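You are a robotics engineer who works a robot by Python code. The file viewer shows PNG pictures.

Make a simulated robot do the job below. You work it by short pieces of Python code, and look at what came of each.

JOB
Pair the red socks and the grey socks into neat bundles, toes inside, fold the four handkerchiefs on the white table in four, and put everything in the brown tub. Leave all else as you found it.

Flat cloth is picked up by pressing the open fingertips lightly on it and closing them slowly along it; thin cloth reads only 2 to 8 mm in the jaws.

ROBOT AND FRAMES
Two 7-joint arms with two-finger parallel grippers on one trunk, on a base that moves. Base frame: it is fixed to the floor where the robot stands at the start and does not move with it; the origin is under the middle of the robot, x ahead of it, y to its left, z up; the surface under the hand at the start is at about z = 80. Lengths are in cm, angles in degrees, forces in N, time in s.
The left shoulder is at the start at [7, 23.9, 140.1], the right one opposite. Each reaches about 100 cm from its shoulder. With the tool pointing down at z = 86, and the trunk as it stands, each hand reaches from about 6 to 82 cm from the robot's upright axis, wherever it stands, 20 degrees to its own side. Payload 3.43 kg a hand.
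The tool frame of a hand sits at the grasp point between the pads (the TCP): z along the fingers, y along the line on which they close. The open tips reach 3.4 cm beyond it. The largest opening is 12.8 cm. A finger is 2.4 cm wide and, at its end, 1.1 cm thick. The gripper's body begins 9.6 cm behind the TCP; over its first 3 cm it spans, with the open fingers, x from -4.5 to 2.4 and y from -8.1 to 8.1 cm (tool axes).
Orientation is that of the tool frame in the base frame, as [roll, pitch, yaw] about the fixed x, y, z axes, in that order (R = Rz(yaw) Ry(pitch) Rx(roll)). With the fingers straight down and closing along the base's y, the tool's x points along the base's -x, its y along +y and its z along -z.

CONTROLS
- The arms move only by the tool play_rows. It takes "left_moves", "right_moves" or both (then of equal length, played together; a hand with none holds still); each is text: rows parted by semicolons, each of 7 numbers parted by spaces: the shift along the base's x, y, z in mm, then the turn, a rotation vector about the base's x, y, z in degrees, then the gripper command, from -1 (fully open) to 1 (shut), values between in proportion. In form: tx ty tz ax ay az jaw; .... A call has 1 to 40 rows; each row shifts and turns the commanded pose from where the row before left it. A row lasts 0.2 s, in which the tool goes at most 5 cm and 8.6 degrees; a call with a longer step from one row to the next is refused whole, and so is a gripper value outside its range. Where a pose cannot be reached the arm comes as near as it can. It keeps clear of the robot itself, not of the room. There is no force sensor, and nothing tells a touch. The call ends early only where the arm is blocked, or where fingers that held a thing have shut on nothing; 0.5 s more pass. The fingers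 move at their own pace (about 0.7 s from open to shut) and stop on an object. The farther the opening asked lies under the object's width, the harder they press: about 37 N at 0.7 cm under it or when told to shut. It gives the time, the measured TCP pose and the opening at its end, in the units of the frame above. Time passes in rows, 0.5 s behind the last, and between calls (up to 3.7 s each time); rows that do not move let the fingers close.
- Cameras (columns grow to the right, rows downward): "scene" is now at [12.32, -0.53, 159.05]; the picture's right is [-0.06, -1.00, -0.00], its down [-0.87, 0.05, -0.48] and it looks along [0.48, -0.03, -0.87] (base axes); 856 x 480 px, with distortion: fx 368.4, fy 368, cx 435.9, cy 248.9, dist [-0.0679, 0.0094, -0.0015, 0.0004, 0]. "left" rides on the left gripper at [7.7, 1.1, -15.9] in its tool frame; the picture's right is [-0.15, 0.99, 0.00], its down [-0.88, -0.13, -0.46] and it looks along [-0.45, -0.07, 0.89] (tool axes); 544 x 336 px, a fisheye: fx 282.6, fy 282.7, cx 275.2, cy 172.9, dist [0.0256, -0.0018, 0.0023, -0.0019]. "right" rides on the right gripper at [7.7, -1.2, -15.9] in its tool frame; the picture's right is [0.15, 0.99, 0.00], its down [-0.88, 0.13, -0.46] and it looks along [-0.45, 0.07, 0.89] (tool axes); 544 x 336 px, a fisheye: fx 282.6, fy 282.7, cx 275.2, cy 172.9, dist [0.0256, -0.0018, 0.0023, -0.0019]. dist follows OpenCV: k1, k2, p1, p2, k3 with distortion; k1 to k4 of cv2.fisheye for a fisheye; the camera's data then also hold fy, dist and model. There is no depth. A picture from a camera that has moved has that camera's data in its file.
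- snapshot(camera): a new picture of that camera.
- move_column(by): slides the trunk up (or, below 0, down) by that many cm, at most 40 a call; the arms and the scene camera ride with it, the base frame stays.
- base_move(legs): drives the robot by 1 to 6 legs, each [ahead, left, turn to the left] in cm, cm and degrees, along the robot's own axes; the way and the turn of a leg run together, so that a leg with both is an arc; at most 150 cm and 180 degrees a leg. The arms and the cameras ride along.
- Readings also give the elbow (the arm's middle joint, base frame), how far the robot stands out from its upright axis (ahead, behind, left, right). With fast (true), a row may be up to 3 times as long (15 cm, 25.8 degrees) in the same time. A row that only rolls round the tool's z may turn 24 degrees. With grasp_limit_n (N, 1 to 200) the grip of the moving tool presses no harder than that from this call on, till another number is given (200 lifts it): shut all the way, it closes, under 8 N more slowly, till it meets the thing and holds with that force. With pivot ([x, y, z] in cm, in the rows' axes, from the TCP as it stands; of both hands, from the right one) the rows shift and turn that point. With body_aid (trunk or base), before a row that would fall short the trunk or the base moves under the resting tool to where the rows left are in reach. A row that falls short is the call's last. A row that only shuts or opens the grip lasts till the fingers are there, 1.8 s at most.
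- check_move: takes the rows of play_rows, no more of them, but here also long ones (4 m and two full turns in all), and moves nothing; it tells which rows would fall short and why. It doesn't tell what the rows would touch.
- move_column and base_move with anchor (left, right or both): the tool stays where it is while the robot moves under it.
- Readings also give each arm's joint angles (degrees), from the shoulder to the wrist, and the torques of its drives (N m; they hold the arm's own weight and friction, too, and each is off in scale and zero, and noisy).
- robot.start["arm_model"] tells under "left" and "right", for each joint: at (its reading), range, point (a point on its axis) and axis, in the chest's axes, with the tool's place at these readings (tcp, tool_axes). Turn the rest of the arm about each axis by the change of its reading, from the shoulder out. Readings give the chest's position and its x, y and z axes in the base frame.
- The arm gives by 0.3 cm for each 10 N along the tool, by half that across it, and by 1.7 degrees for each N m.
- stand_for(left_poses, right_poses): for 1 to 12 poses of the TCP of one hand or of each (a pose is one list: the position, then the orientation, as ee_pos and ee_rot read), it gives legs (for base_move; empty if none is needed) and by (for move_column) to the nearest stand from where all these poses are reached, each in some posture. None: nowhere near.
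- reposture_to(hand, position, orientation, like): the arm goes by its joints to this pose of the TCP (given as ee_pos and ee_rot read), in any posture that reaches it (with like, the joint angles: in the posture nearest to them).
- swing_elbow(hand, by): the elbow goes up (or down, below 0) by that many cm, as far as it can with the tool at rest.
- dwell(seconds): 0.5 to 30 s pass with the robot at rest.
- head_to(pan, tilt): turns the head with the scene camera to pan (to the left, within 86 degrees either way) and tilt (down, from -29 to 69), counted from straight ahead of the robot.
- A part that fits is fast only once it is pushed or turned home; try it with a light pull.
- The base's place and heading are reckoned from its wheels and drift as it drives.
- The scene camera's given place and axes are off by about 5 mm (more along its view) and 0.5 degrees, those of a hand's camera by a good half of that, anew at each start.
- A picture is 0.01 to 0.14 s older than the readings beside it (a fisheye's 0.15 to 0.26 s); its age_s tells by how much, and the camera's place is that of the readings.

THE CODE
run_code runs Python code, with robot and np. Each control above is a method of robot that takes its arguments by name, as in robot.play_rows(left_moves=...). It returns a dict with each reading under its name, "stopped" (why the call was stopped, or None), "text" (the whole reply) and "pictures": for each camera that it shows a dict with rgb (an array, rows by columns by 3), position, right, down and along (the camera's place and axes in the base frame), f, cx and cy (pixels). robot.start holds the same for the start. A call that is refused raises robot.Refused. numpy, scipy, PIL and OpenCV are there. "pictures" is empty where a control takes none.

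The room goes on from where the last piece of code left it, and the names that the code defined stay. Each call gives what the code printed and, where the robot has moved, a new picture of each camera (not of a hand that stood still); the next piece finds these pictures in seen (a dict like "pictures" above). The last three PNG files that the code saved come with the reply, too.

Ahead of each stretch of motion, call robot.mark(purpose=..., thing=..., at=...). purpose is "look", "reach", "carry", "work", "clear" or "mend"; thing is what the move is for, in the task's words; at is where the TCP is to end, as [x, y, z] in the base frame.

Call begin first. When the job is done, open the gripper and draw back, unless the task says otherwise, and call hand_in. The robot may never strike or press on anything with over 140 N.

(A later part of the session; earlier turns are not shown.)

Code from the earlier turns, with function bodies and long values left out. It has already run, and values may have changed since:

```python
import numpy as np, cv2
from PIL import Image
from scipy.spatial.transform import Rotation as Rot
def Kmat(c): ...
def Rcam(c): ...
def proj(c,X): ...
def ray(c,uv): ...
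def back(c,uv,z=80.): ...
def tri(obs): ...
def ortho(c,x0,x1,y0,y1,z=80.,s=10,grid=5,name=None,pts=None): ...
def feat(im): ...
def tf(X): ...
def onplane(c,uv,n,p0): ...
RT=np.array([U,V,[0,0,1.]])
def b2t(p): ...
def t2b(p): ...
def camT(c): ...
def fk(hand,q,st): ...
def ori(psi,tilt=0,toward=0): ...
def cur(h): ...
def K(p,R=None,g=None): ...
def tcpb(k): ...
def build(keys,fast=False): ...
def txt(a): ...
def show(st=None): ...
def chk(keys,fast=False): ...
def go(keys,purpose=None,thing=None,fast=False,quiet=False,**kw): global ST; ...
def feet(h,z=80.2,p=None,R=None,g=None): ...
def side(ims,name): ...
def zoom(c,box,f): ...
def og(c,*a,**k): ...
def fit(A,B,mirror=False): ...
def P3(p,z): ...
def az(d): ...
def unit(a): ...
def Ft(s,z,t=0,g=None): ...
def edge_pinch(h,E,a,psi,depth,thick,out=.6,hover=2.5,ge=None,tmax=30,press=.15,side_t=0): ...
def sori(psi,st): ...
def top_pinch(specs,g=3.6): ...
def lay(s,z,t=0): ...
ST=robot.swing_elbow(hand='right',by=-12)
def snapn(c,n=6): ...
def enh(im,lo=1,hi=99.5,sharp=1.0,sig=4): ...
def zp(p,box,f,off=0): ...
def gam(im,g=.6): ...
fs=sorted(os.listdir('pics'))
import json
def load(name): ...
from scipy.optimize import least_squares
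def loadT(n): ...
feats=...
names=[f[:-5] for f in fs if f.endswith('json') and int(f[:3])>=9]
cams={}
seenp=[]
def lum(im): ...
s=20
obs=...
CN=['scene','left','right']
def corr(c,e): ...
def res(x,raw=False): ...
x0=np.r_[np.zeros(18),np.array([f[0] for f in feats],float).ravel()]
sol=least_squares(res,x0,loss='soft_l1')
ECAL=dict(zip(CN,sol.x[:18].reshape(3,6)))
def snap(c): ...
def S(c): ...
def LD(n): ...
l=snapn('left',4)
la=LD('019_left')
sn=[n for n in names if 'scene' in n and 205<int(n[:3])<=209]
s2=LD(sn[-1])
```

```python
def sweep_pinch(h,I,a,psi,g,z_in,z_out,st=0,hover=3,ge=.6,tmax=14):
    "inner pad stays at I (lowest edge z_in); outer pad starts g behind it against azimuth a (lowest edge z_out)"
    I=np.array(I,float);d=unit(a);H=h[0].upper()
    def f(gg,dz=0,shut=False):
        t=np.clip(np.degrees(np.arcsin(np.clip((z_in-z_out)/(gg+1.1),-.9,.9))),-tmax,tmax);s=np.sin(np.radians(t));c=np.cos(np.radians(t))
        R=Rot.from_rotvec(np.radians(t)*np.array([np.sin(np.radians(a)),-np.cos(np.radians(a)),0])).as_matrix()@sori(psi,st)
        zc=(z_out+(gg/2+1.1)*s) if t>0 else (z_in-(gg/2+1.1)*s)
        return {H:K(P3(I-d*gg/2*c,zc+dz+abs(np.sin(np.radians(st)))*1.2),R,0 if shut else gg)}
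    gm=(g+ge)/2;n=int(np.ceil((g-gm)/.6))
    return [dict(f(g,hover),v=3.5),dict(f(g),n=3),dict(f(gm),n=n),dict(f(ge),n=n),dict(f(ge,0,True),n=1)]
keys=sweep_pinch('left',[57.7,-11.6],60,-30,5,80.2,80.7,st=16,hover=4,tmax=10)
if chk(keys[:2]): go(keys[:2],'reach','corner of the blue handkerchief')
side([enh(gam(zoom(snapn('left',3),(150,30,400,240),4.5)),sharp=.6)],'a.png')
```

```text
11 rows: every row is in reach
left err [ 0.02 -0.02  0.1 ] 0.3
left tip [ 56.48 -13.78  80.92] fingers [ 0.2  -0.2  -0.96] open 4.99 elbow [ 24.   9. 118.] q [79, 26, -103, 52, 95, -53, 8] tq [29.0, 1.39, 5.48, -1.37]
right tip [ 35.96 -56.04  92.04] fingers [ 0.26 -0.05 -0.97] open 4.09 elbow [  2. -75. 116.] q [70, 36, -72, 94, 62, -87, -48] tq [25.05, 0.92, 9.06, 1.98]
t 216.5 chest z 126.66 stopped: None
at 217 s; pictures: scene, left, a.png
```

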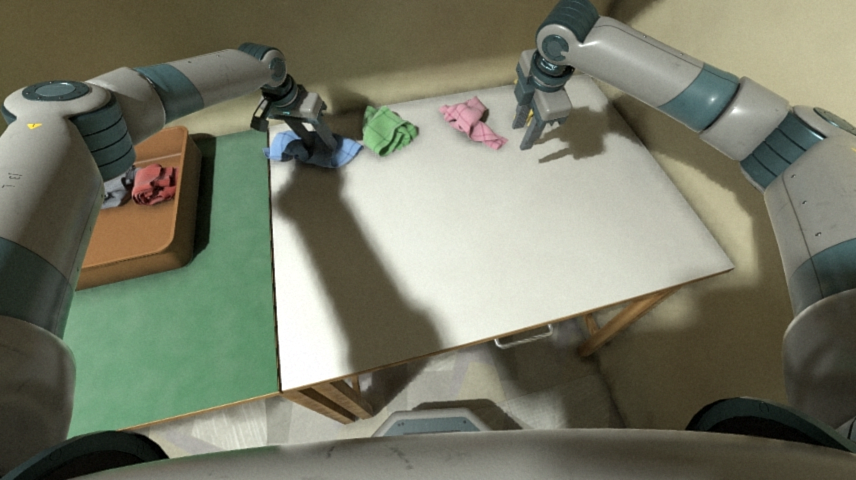

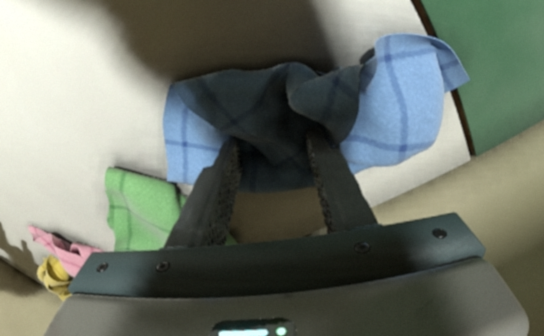

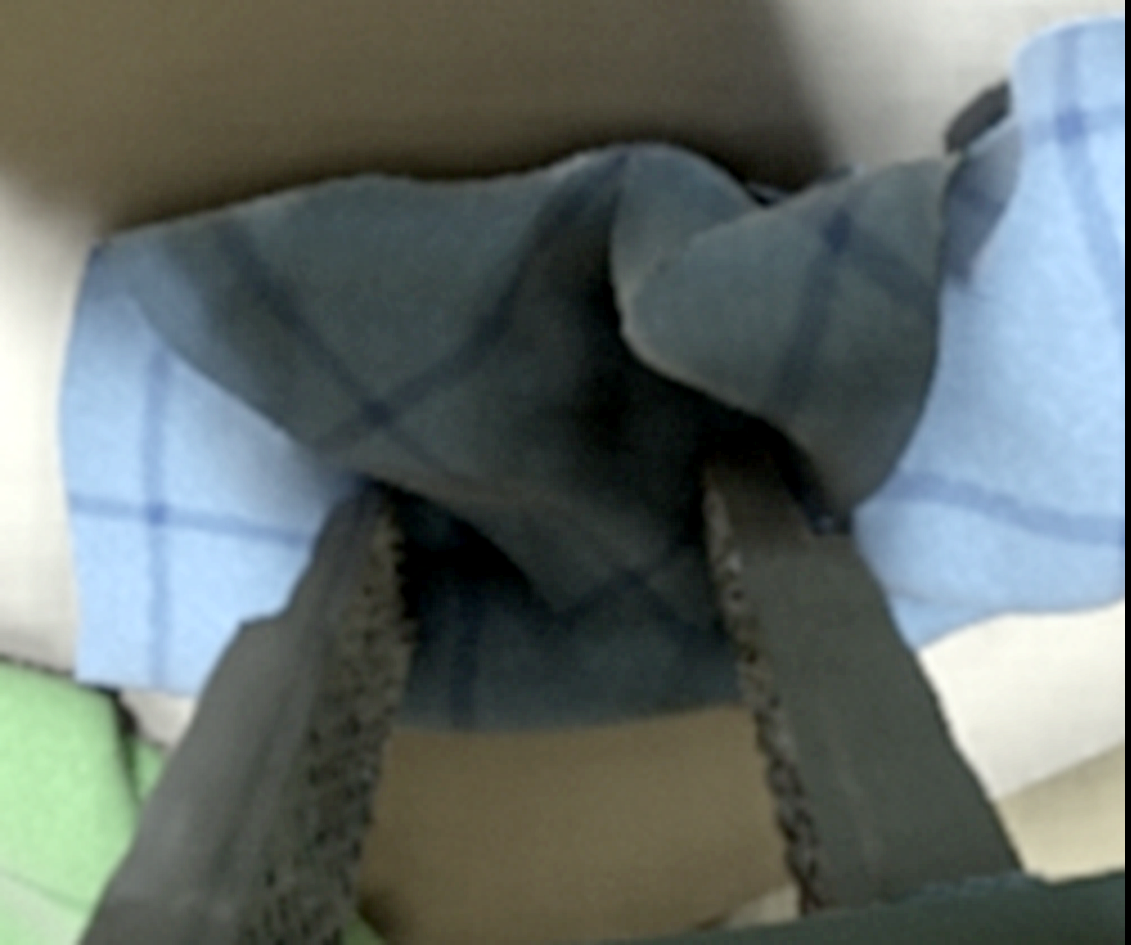

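```python
go(keys[2:],'reach','corner of the blue handkerchief',quiet=True);print(ST['left_opening'])
p,R=cur('left')
go([dict(L=K(p+[-.5,0,3]),v=1.5),dict(L=K(p+[-4,0,11]),v=2.5)],'carry','blue handkerchief')
side([enh(gam(zoom(snapn('left',3),(150,20,400,240),3.5)),sharp=.6),enh(gam(zoom(snapn('scene',3),(250,70,400,200),5.5)),sharp=.6)],'a.png')
```

```text
0.23
left err [-0.02  0.14 -0.21] 0.1
left tip [ 53.52 -11.74  91.66] fingers [ 0.16 -0.29 -0.95] open 0.23 elbow [ 23.  16. 125.] q [88, 36, -101, 68, 100, -59, 12] tq [27.93, -0.35, 9.0, -1.31]
right tip [ 35.98 -56.    92.02] fingers [ 0.26 -0.05 -0.97] open 4.09 elbow [  2. -75. 116.] q [70, 36, -72, 94, 62, -87, -48] tq [25.45, 1.73, 9.27, 1.87]
t 221.3 chest z 126.71 stopped: None
at 221 s; pictures: scene, left, a.png
```

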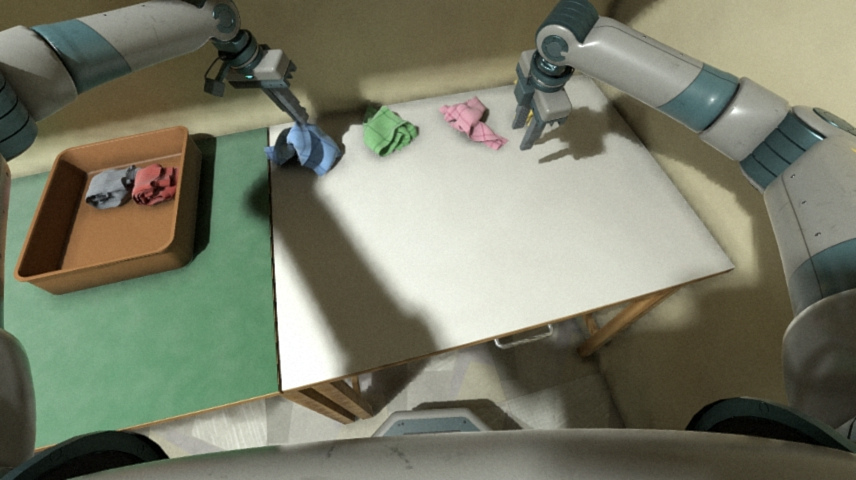

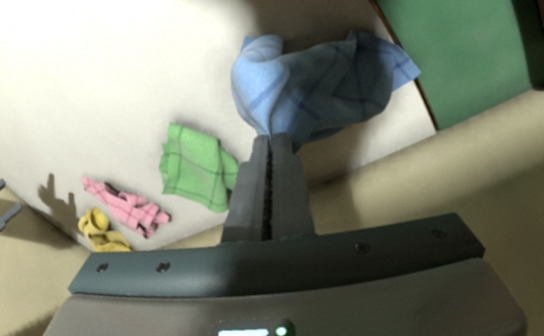

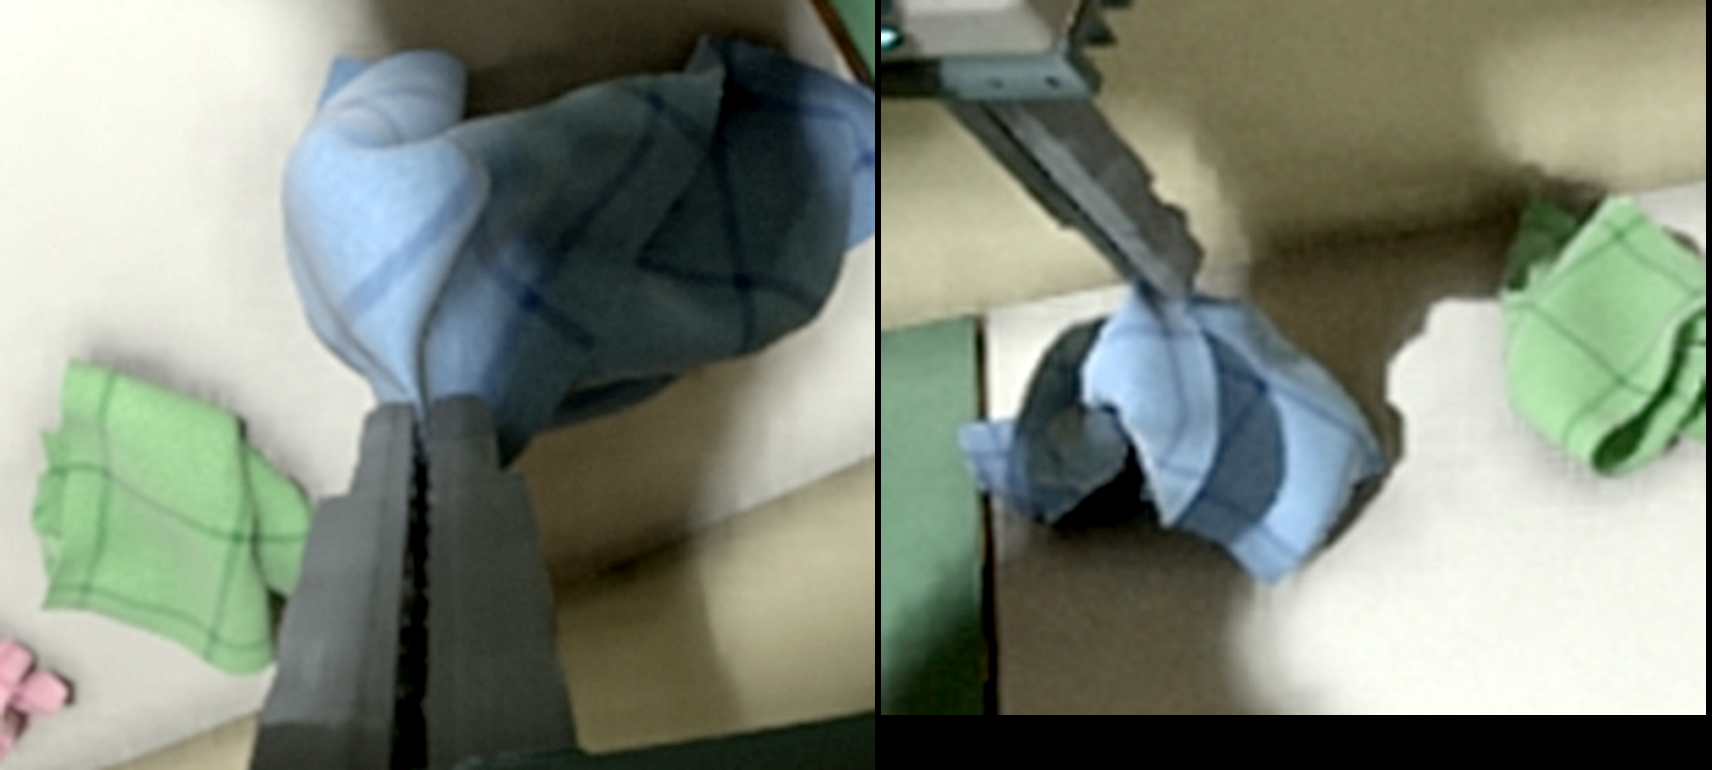

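```python
keys=[dict(L=K([47,-13,104],ori(-35,22,-50)),v=3.5),dict(L=K([34,-25,113],ori(-45,30,-45)),R=K([26,-60,93],ori(90,25,60),6),v=3.5)]
if chk(keys): go(keys,'carry','blue handkerchief',who='left')
sc=snapn('scene',3);rr=snapn('right',2)
side([enh(gam(zoom(sc,(310,30,480,230),5)),sharp=.6)],'a.png')
```

```text
10 rows: every row is in reach
left err [-0.03  0.07 -0.02] 0.3
right err [-0.   -0.11 -0.  ] 0.1
left tip [ 33.97 -24.93 112.98] fingers [ 0.35 -0.35 -0.87] open 0.23 elbow [ 20.  18. 138.] q [110, 39, -99, 117, 83, -65, 50] tq [22.47, -1.98, 9.07, -2.28]
right tip [ 26.   -60.11  93.  ] fingers [ 0.21  0.36 -0.91] open 6.05 elbow [-11. -83. 115.] q [60, 56, -60, 101, 87, -75, -62] tq [20.38, 5.87, 9.32, 2.41]
t 224.6 chest z 126.63 stopped: None
at 225 s; pictures: scene, right, left, a.png
```

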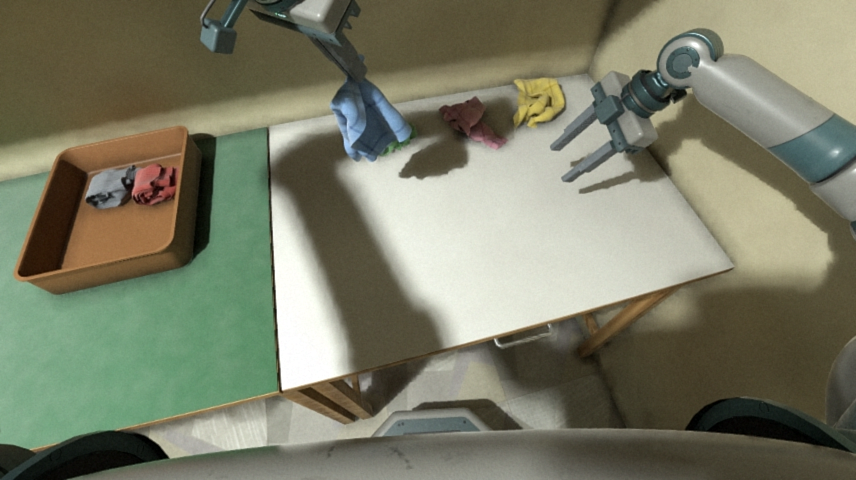

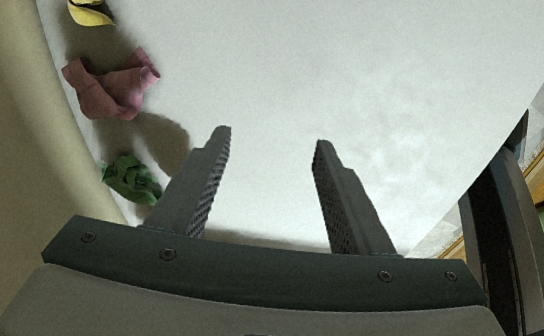

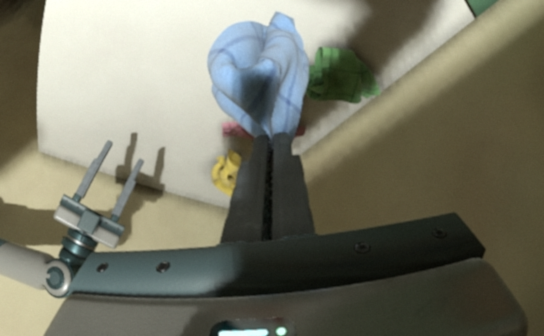

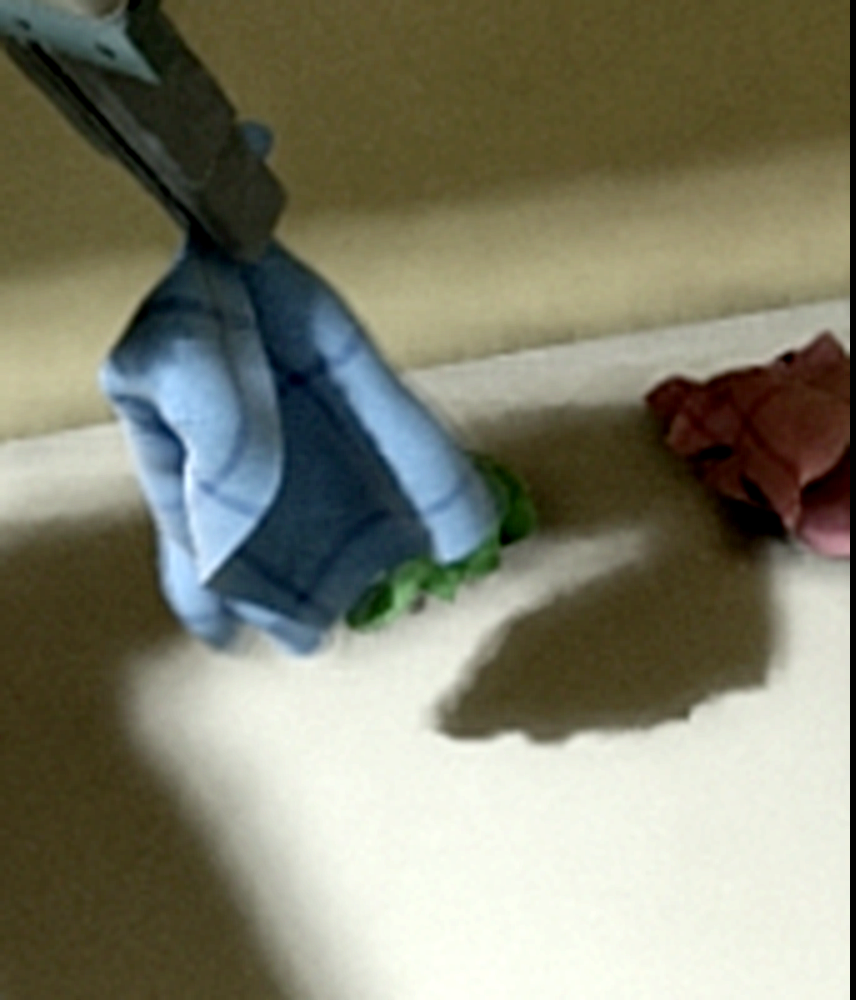

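```python
def shoulder(h):
    C=np.array(ST['chest axes']);return b2t(np.array(robot.start['arm_model'][h]['point'][1])@C+np.array(ST['chest position']))
def elbow_worst(tip,R,h='right'):
    Sh=shoulder(h);W=tip-R[:,2]*27.0;d=np.linalg.norm(W-Sh);e=(W-Sh)/d
    a=(43**2-33.8**2+d*d)/(2*d);r=np.sqrt(max(0,43**2-a*a));return (Sh+e*a)[1]-r*np.sqrt(1-e[1]**2),d
_chk0=chk
def chk(keys,fast=False):
    p,R=cur('right');w=[]
    for k in keys:
        if 'R' in k:
            p=k['R'][0] if k['R'][0] is not None else p;R=k['R'][1] if k['R'][1] is not None else R;w.append(round(float(elbow_worst(p,R)[0]),1))
    if w: print('right elbow at worst v',w)
    return _chk0(keys,fast)
keys=[dict(L=K([34,-20,115]),R=K([26,-38,96],ori(65,68,65),5),v=3)]
if chk(keys): go(keys,'reach','corner of the blue handkerchief',who='right')
ST=robot.dwell(seconds=1.5)
sc=snapn('scene',2);rr=snapn('right',2)
side([enh(gam(zoom(sc,(290,30,440,210),4.5)),sharp=.6),enh(gam(zoom(rr,(150,20,400,260),3.4)),sharp=.6)],'a.png')
```

```text
right elbow at worst v [-82.5]
8 rows: every row is in reach
left err [0.04 0.04 0.03] 0.0
right err [0.   0.03 0.  ] 0.1
left tip [ 34.04 -19.96 115.03] fingers [ 0.35 -0.35 -0.87] open 0.23 elbow [ 18.  23. 138.] q [111, 45, -97, 119, 87, -67, 44] tq [21.92, -3.61, 9.02, -3.1]
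right tip [ 26.   -37.97  96.  ] fingers [ 0.39  0.84 -0.38] open 5.04 elbow [-13. -79. 104.] q [39, 48, -52, 111, 101, -39, -46] tq [17.66, 7.32, 8.62, 4.41]
t 227.4 chest z 126.58 stopped: None
at 229 s; pictures: scene, right, left, a.png
```

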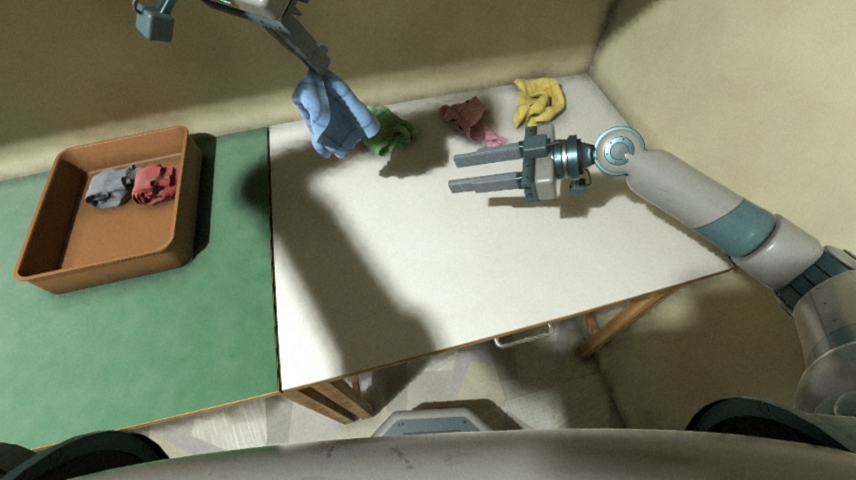

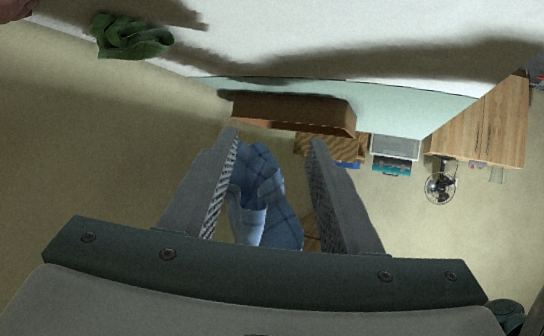

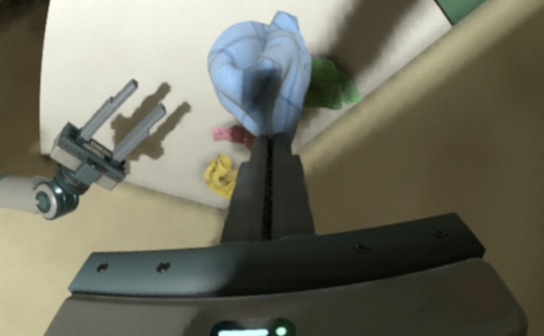

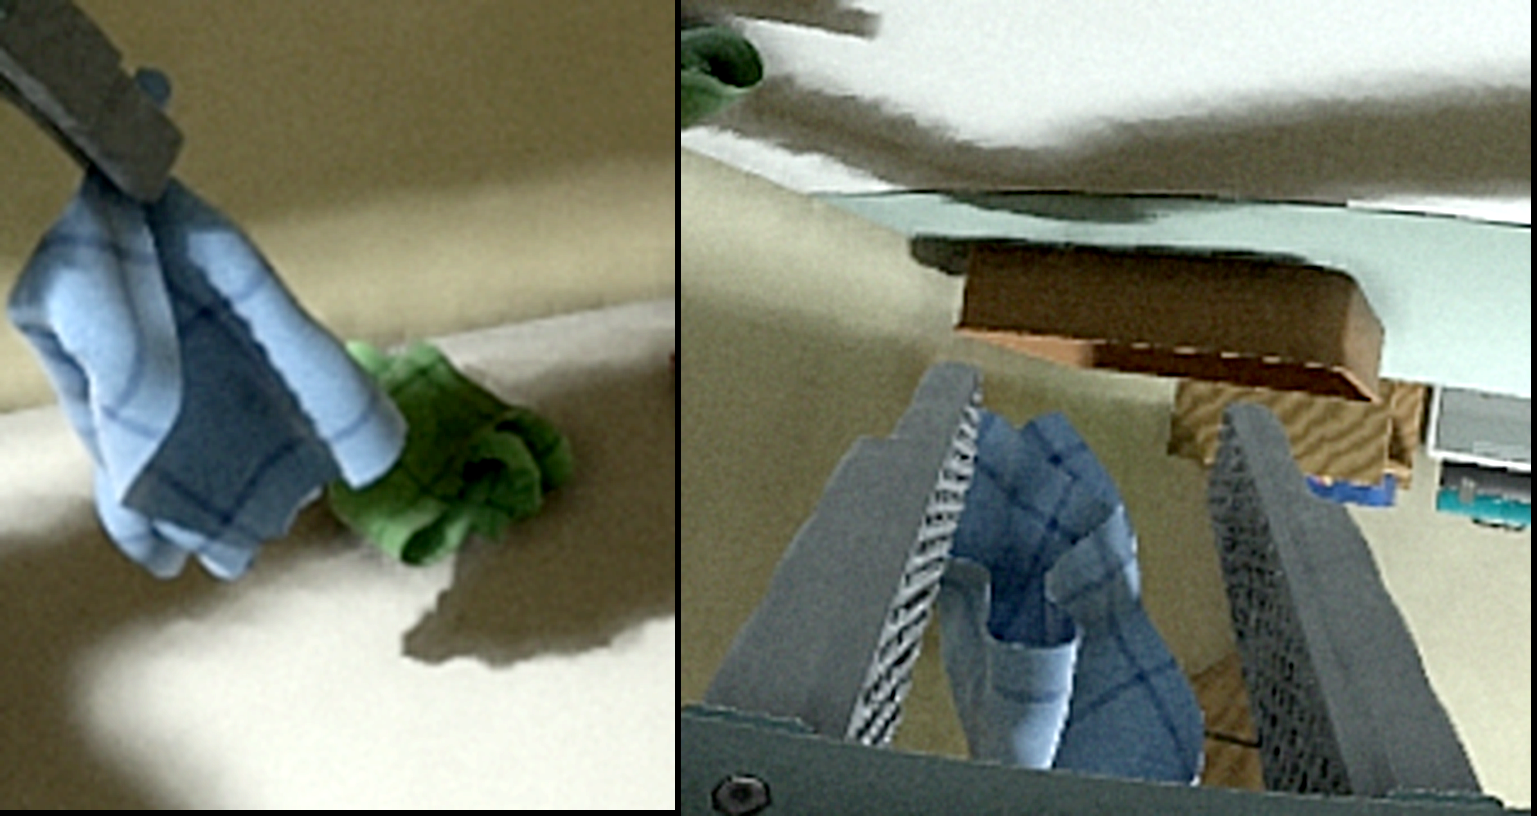

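```python
def vview(c,ctr,w,h,s=30,e=True):
    "upright virtual view aimed at ctr; returns image and a function pixel->pixel of the real camera"
    ctr=np.array(ctr,float);d=ctr-np.array(c['position']);d/=np.linalg.norm(d)
    r=np.cross(d,[0,0,1.]);r/=np.linalg.norm(r);dn=np.cross(d,r)
    W,H=int(w*s),int(h*s);xx,yy=np.meshgrid((np.arange(W)-W/2)/s,(np.arange(H)-H/2)/s)
    uv=proj(c,ctr+xx.reshape(-1,1)*r+yy.reshape(-1,1)*dn).astype(np.float32)
    im=cv2.remap(c['rgb'],uv[:,0].reshape(H,W),uv[:,1].reshape(H,W),cv2.INTER_CUBIC)
    return (enh(gam(im,.7),sharp=.7,sig=s/6) if e else im),(lambda x,y:proj(c,ctr+(x-W/2)/s*r+(y-H/2)/s*dn)[0])
VW=[]
def views(cs,ctr,w,h,s=30,name='a.png'):
    global VW
    VW=[];ims=[];off=0
    for c in cs:
        im,f=vview(c,ctr,w,h,s);VW.append((off,im.shape[1],c,f));off+=im.shape[1]+6;ims.append(im)
    side(ims,name)
def vo(x,y):
    for off,W,c,f in VW:
        if off<=x<off+W: return (c,f(x-off,y))
def T3(*pts):
    X,e=tri([vo(*p) for p in pts]);print(np.round(X,1),[float(np.round(np.linalg.norm(a),1)) for a in e]);return X
sc=snapn('scene',6);rr=snapn('right',6)
views([sc,rr],[34,-20,102],20,26,s=38)
```

```text
at 229 s; pictures: a.png
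```

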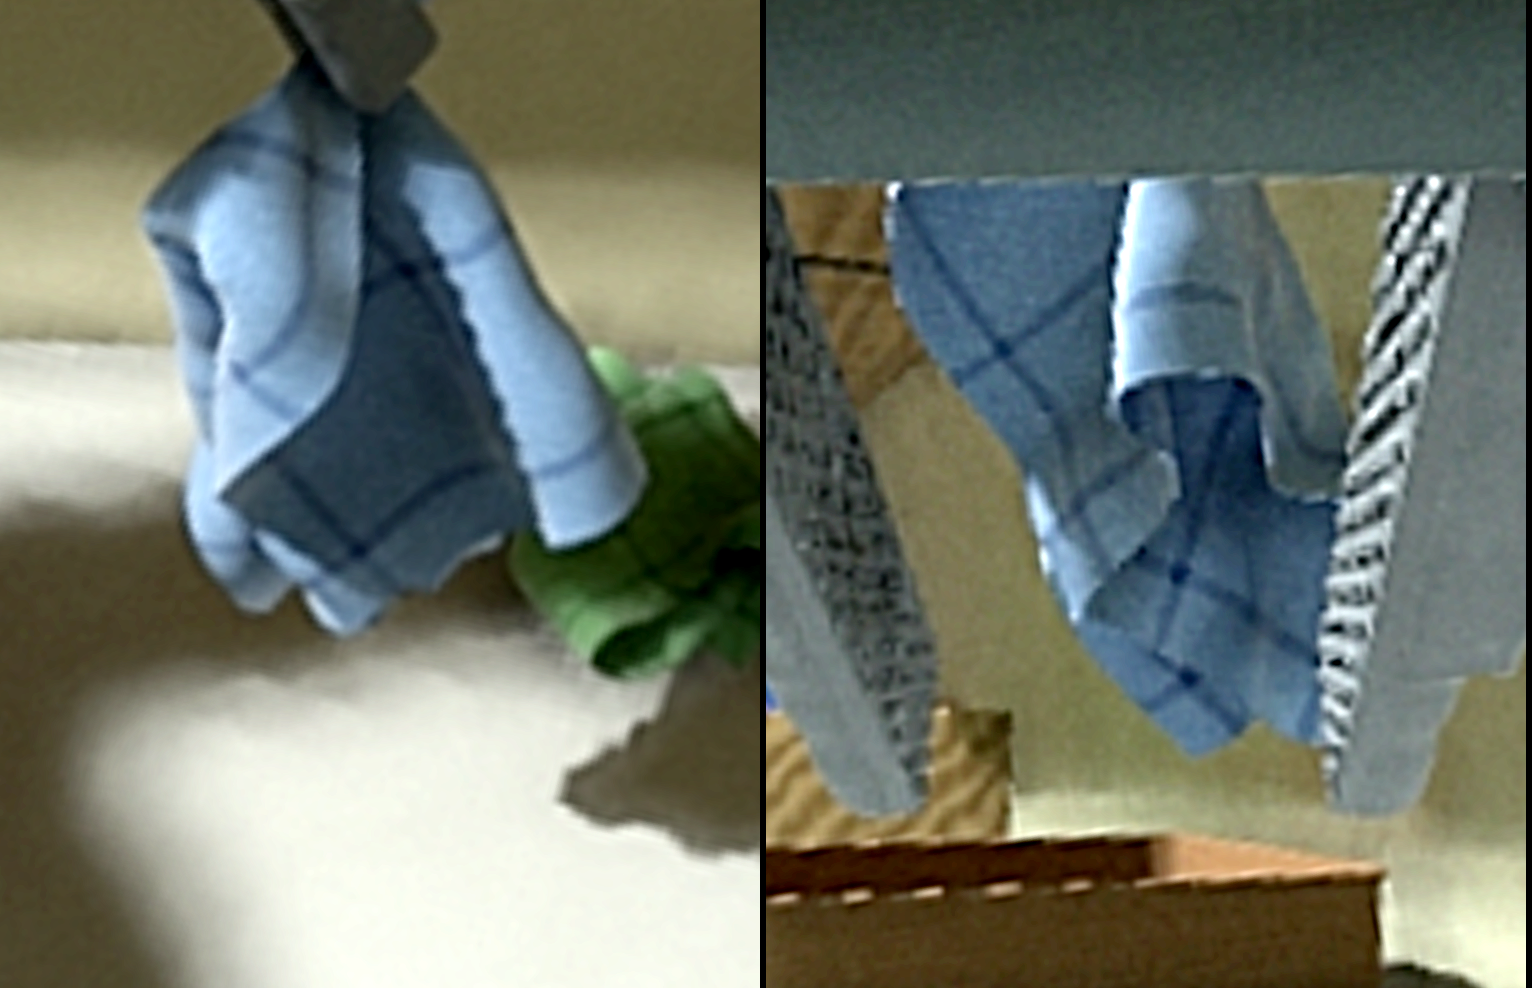

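```python
T3((1195,757),(262,612));T3((1195,757),(345,632));T3((1320,745),(345,632));T3((1320,745),(262,612))
T3((1082,618),(222,492));T3((1172,480),(330,400));T3((1180,572),(357,549));T3((1115,400),(548,548));T3((1270,495),(480,545))
l=snapn('left',3)
print(proj(l,[[34,-18,95]]))
side([enh(gam(zoom(l,(190,0,350,150),6)),sharp=.6)],'a.png')
```

```text
[ 36.9 -16.4  95. ] [0.8, 0.7]
[ 35.9 -18.9  95.1] [0.0, 0.0]
[ 38.4 -19.2  94.5] [9.0, 7.1]
[ 39.6 -16.7  94.3] [9.8, 8.2]
[ 34.8 -15.3  99.8] [6.8, 6.2]
[ 35.9 -18.3 103.1] [3.1, 2.8]
[ 34.9 -19.5  99.7] [2.7, 2.3]
[ 31.1 -24.5 103.3] [2.1, 1.6]
[ 35.1 -23.2 100.8] [8.7, 6.6]
[[272.78487562  12.40725774]]
at 229 s; pictures: a.png
```

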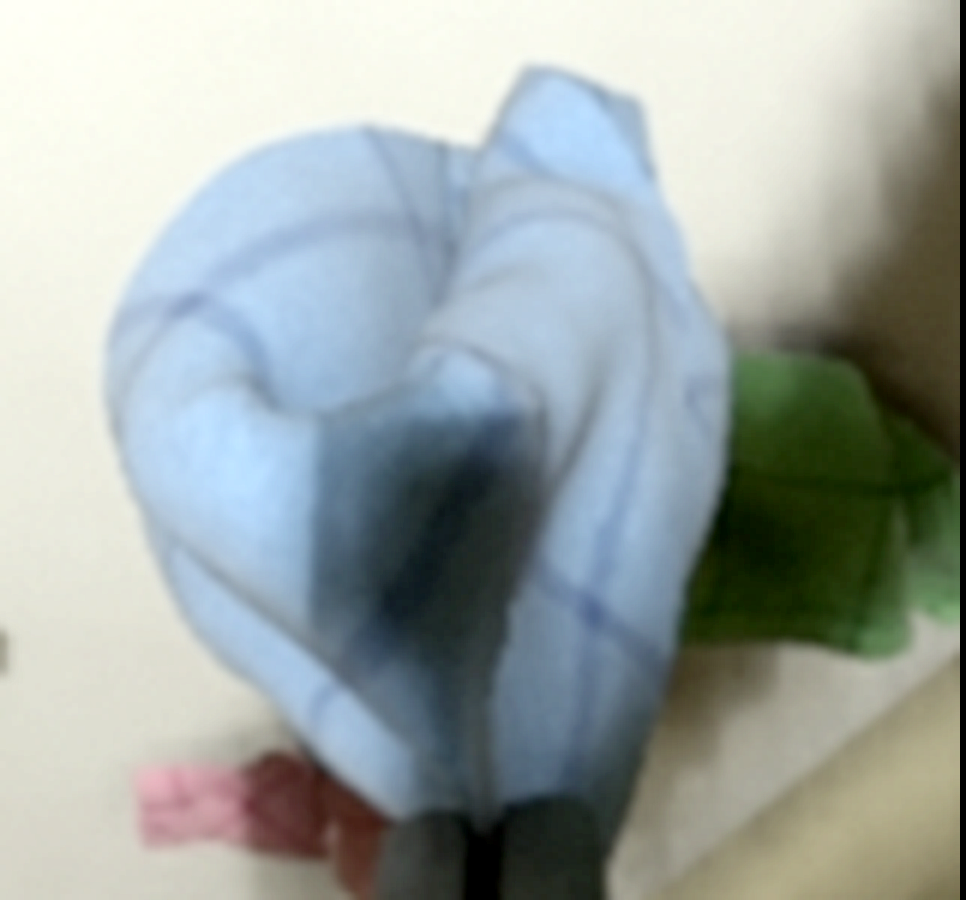

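```python
def epi(name,*pts):
    im=np.array(Image.open('a.png'));cols=[(255,0,0),(255,255,0),(0,255,0),(255,0,255),(0,255,255),(255,128,0)]
    for k,p in enumerate(pts):
        c,uv=vo(*p);d=ray(c,uv)[0];cv2.circle(im,p,5,cols[k],1)
        for off,W,c2,f in VW:
            if c2 is c: continue
            H=im.shape[0];g=np.array([[x,y] for x in(0,W/2,W) for y in(0,H/2,H)],float)
            nrm=lambda u:(lambda q:q[:,:2]/q[:,2:])(u@Rcam(c2).T)
            Hm,_=cv2.findHomography(nrm(ray(c2,[f(*q) for q in g])),g)
            ts=np.arange(8,90,1.);X=np.array(c['position'])+ts[:,None]*d
            q=cv2.perspectiveTransform(nrm(X-np.array(c2['position'])).reshape(-1,1,2),Hm).reshape(-1,2)
            for a in q:
                if 0<a[0]<W and 0<a[1]<H: cv2.circle(im,(int(a[0]+off),int(a[1])),2,cols[k],-1)
    Image.fromarray(im).save(name)
views([sc,rr],[35.5,-19,98],14,14,s=55)
epi('b.png',(1165,575),(1160,460),(1255,520),(1080,480),(1340,560))
```

```text
at 229 s; pictures: a.png, b.png
```

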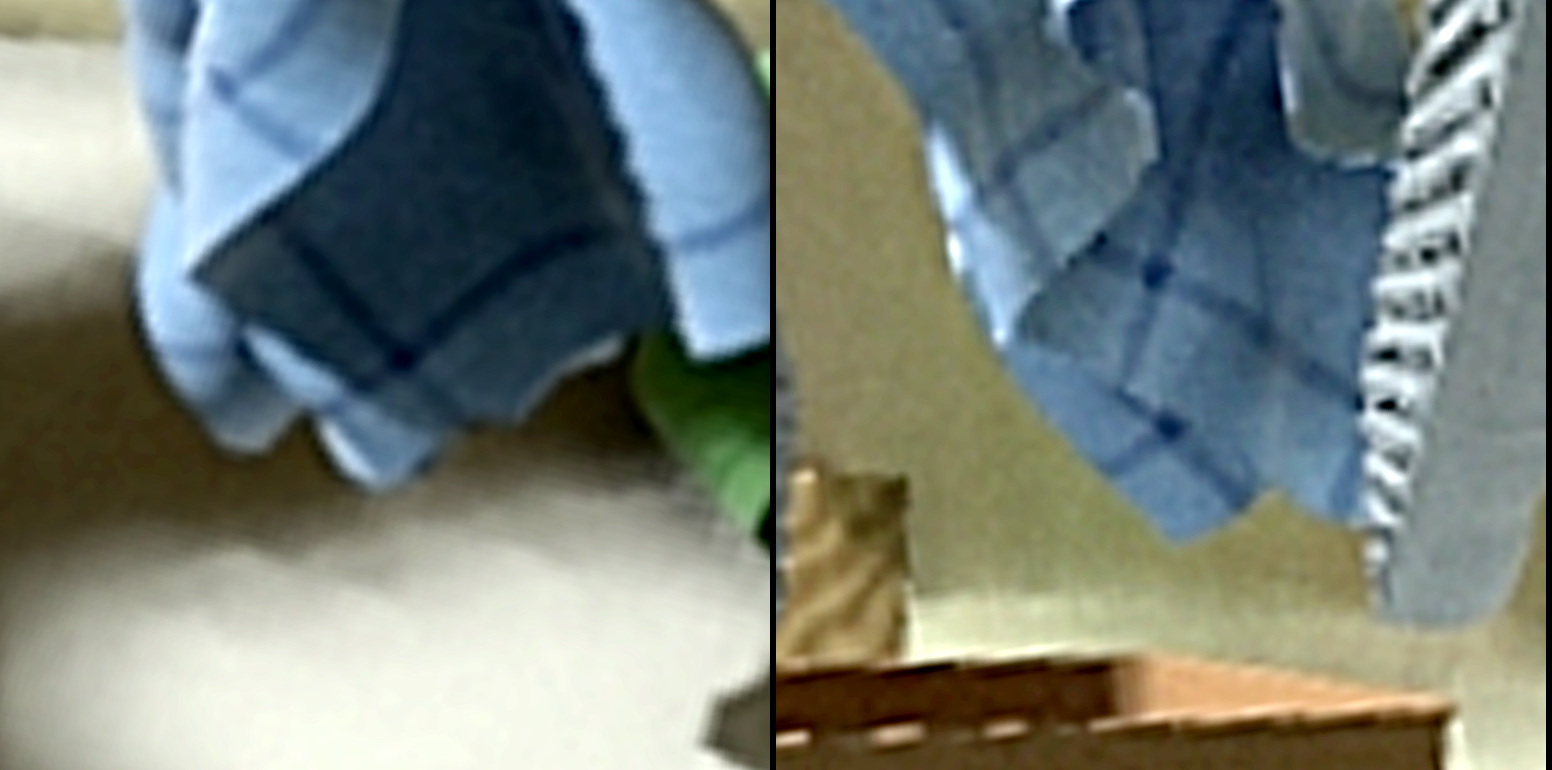

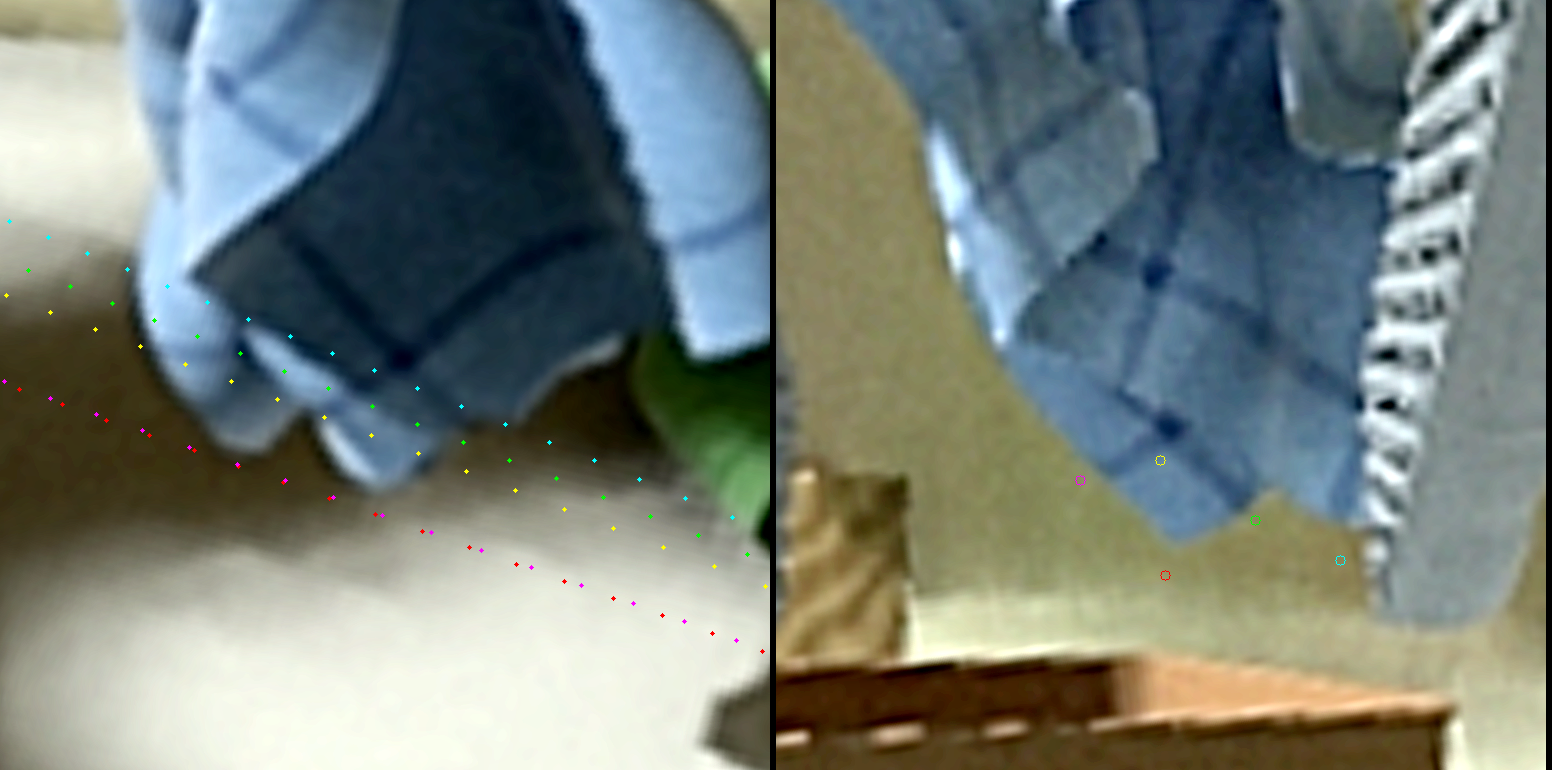

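```python
def Rz(a): return Rot.from_euler('z',a,degrees=True).as_matrix()
pl,Rl=cur('left');sc0,rr0=sc,rr
keys=[dict(L=K([34,-20,115],Rz(62)@Rl),R=K([26,-26,95.5],ori(40,70,40),8),n=12)]
if chk(keys): go(keys,'reach','corner of the blue handkerchief',who='right')
ST=robot.dwell(seconds=1.5)
sc=snapn('scene',4);rr=snapn('right',4)
views([sc,rr],[34,-19,99],17,20,s=45)
```

```text
right elbow at worst v [-74.8]
12 rows: every row is in reach
left err [-0.06  0.03  0.  ] 0.4
right err [-0.02  0.   -0.02] 0.4
left tip [ 33.94 -19.97 115.  ] fingers [ 0.47  0.14 -0.87] open 0.23 elbow [ 21.  10. 144.] q [116, 26, -103, 114, 84, -92, 114] tq [24.05, -0.91, 8.15, -3.37]
right tip [ 25.98 -26.    95.48] fingers [ 0.72  0.6  -0.34] open 8.05 elbow [-15. -65.  90.] q [21, 25, -45, 128, 25, -50, 12] tq [14.05, 0.93, 5.05, 7.22]
t 232.2 chest z 126.64 stopped: None
at 234 s; pictures: scene, right, left, a.png
```

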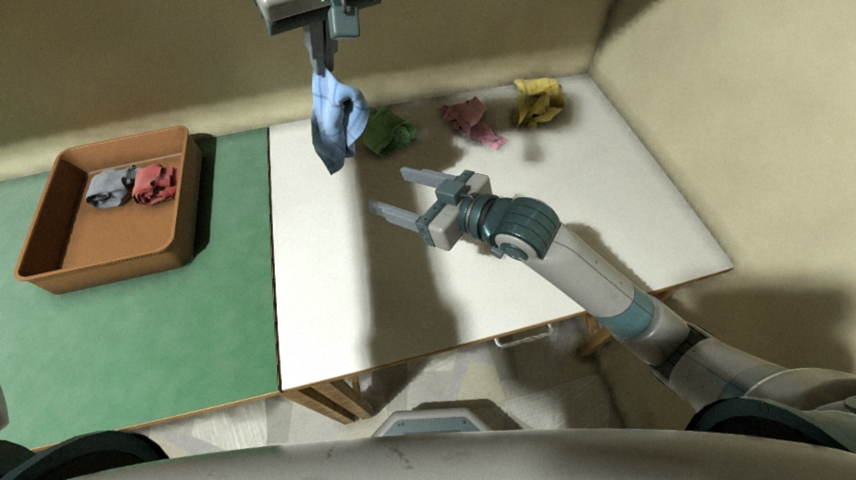

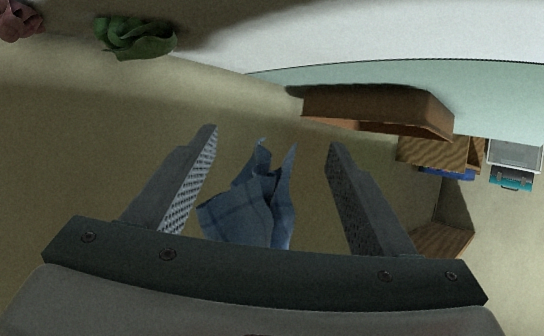

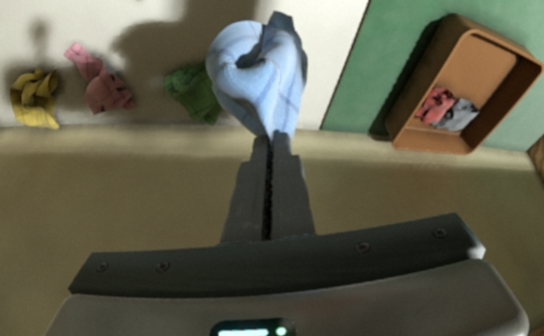

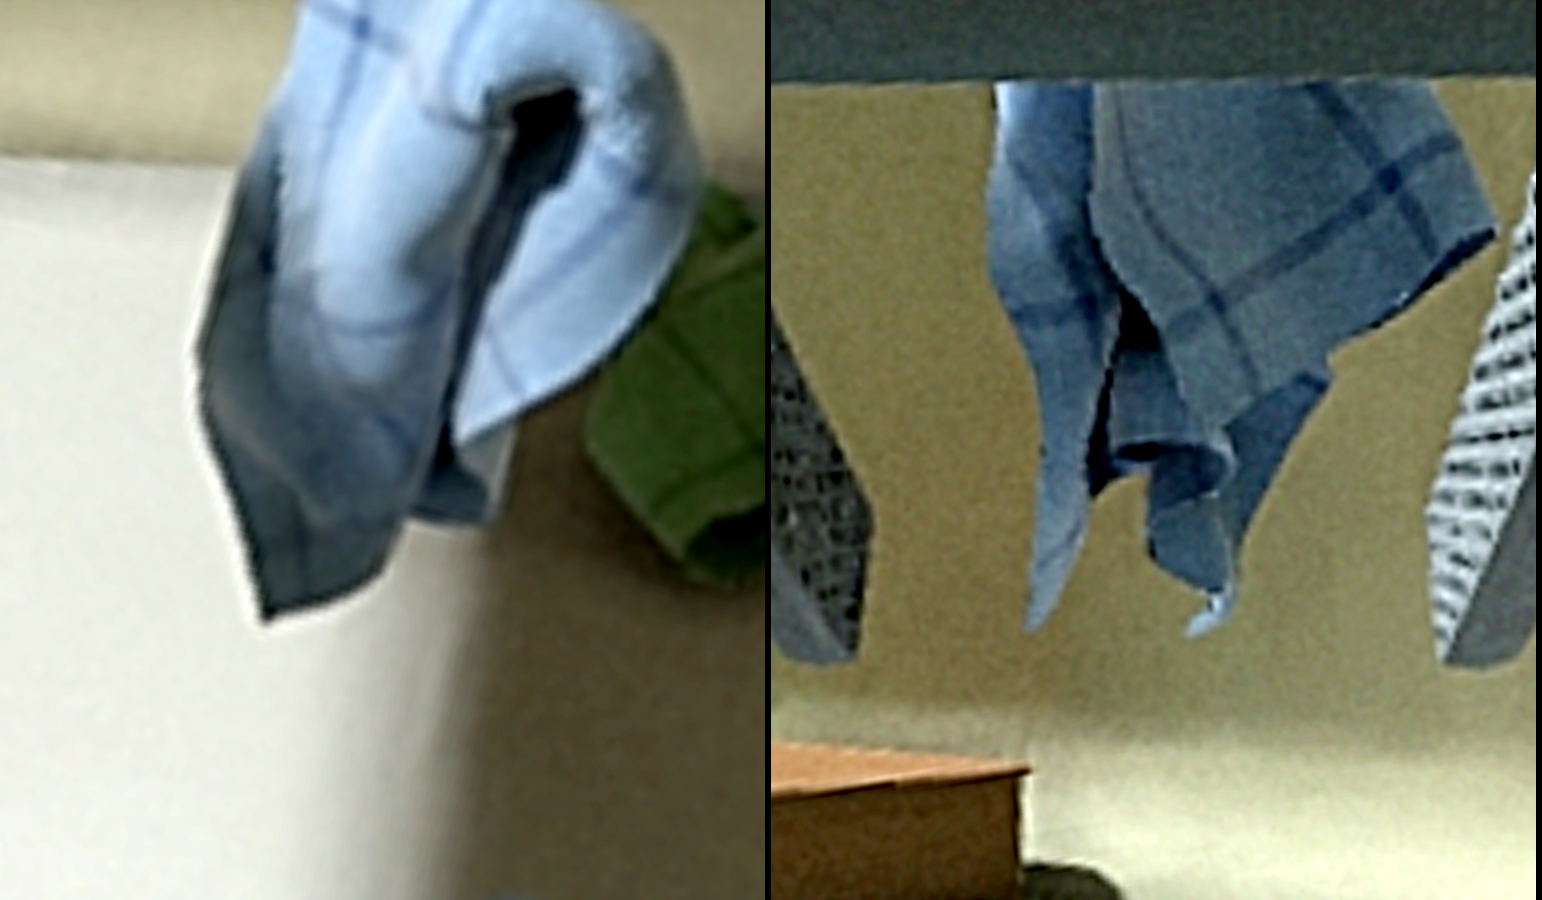

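```python
A=T3((1030,632),(265,622));T3((1085,520),(385,572));T3((1225,432),(458,440));T3((1188,635),(492,522));T3((1150,555),(415,520))
print((A-[34,-20,0])@Rz(62)+[34,-20,0])
X,e=tri([(rr,vo(1188,635)[1]),(dict(rr0,position=Rz(62)@(rr0['position']-np.array([34,-20,0]))+[34,-20,0],right=Rz(62)@rr0['right'],down=Rz(62)@rr0['down'],along=Rz(62)@rr0['along']),[150+(985-681)/3.4,20+412/3.4])]);print(X,e)
```

```text
[ 32.5 -16.5  94.9] [0.9, 0.5]
[ 31.8 -19.2  97.3] [0.8, 0.4]
[ 34.3 -20.7  99.2] [0.8, 0.4]
[ 34.4 -20.8  95.5] [9.8, 5.5]
[ 33.7 -19.5  96.8] [3.1, 1.8]
[ 36.41398781 -17.07109647  94.93779124]
[ 37.21841864 -17.22163941  95.28669542] [array([-0.3,  3. ]), array([ 0.3, -2.6])]
at 234 s; pictures: none, as the robot has not moved
```

```python
Rg=ori(66,78,66);f=Rg[:,2];G=np.array([32.35,-16.4,96.4])
keys=[dict(R=K(G-f*5,Rg,3.0),v=3)]
if chk(keys): go(keys,'reach','corner of the blue handkerchief')
sc=snapn('scene',3);rr=snapn('right',3)
views([sc,rr],[32.5,-17.5,97],12,14,s=60)
```

```text
right elbow at worst v [-72.6]
4 rows: every row is in reach
right err [ 0.03 -0.02 -0.01] 0.4
left tip [ 33.91 -19.99 115.01] fingers [ 0.47  0.14 -0.87] open 0.23 elbow [ 21.  10. 144.] q [116, 26, -103, 114, 84, -92, 114] tq [23.78, 0.0, 8.33, -4.04]
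right tip [ 30.39 -20.88  97.43] fingers [ 0.4   0.89 -0.21] open 3.04 elbow [ -2. -71. 104.] q [52, 32, -74, 105, 92, -17, -36] tq [21.69, 0.62, 8.46, 4.87]
t 235.4 chest z 126.6 stopped: None
at 235 s; pictures: scene, right, a.png
```

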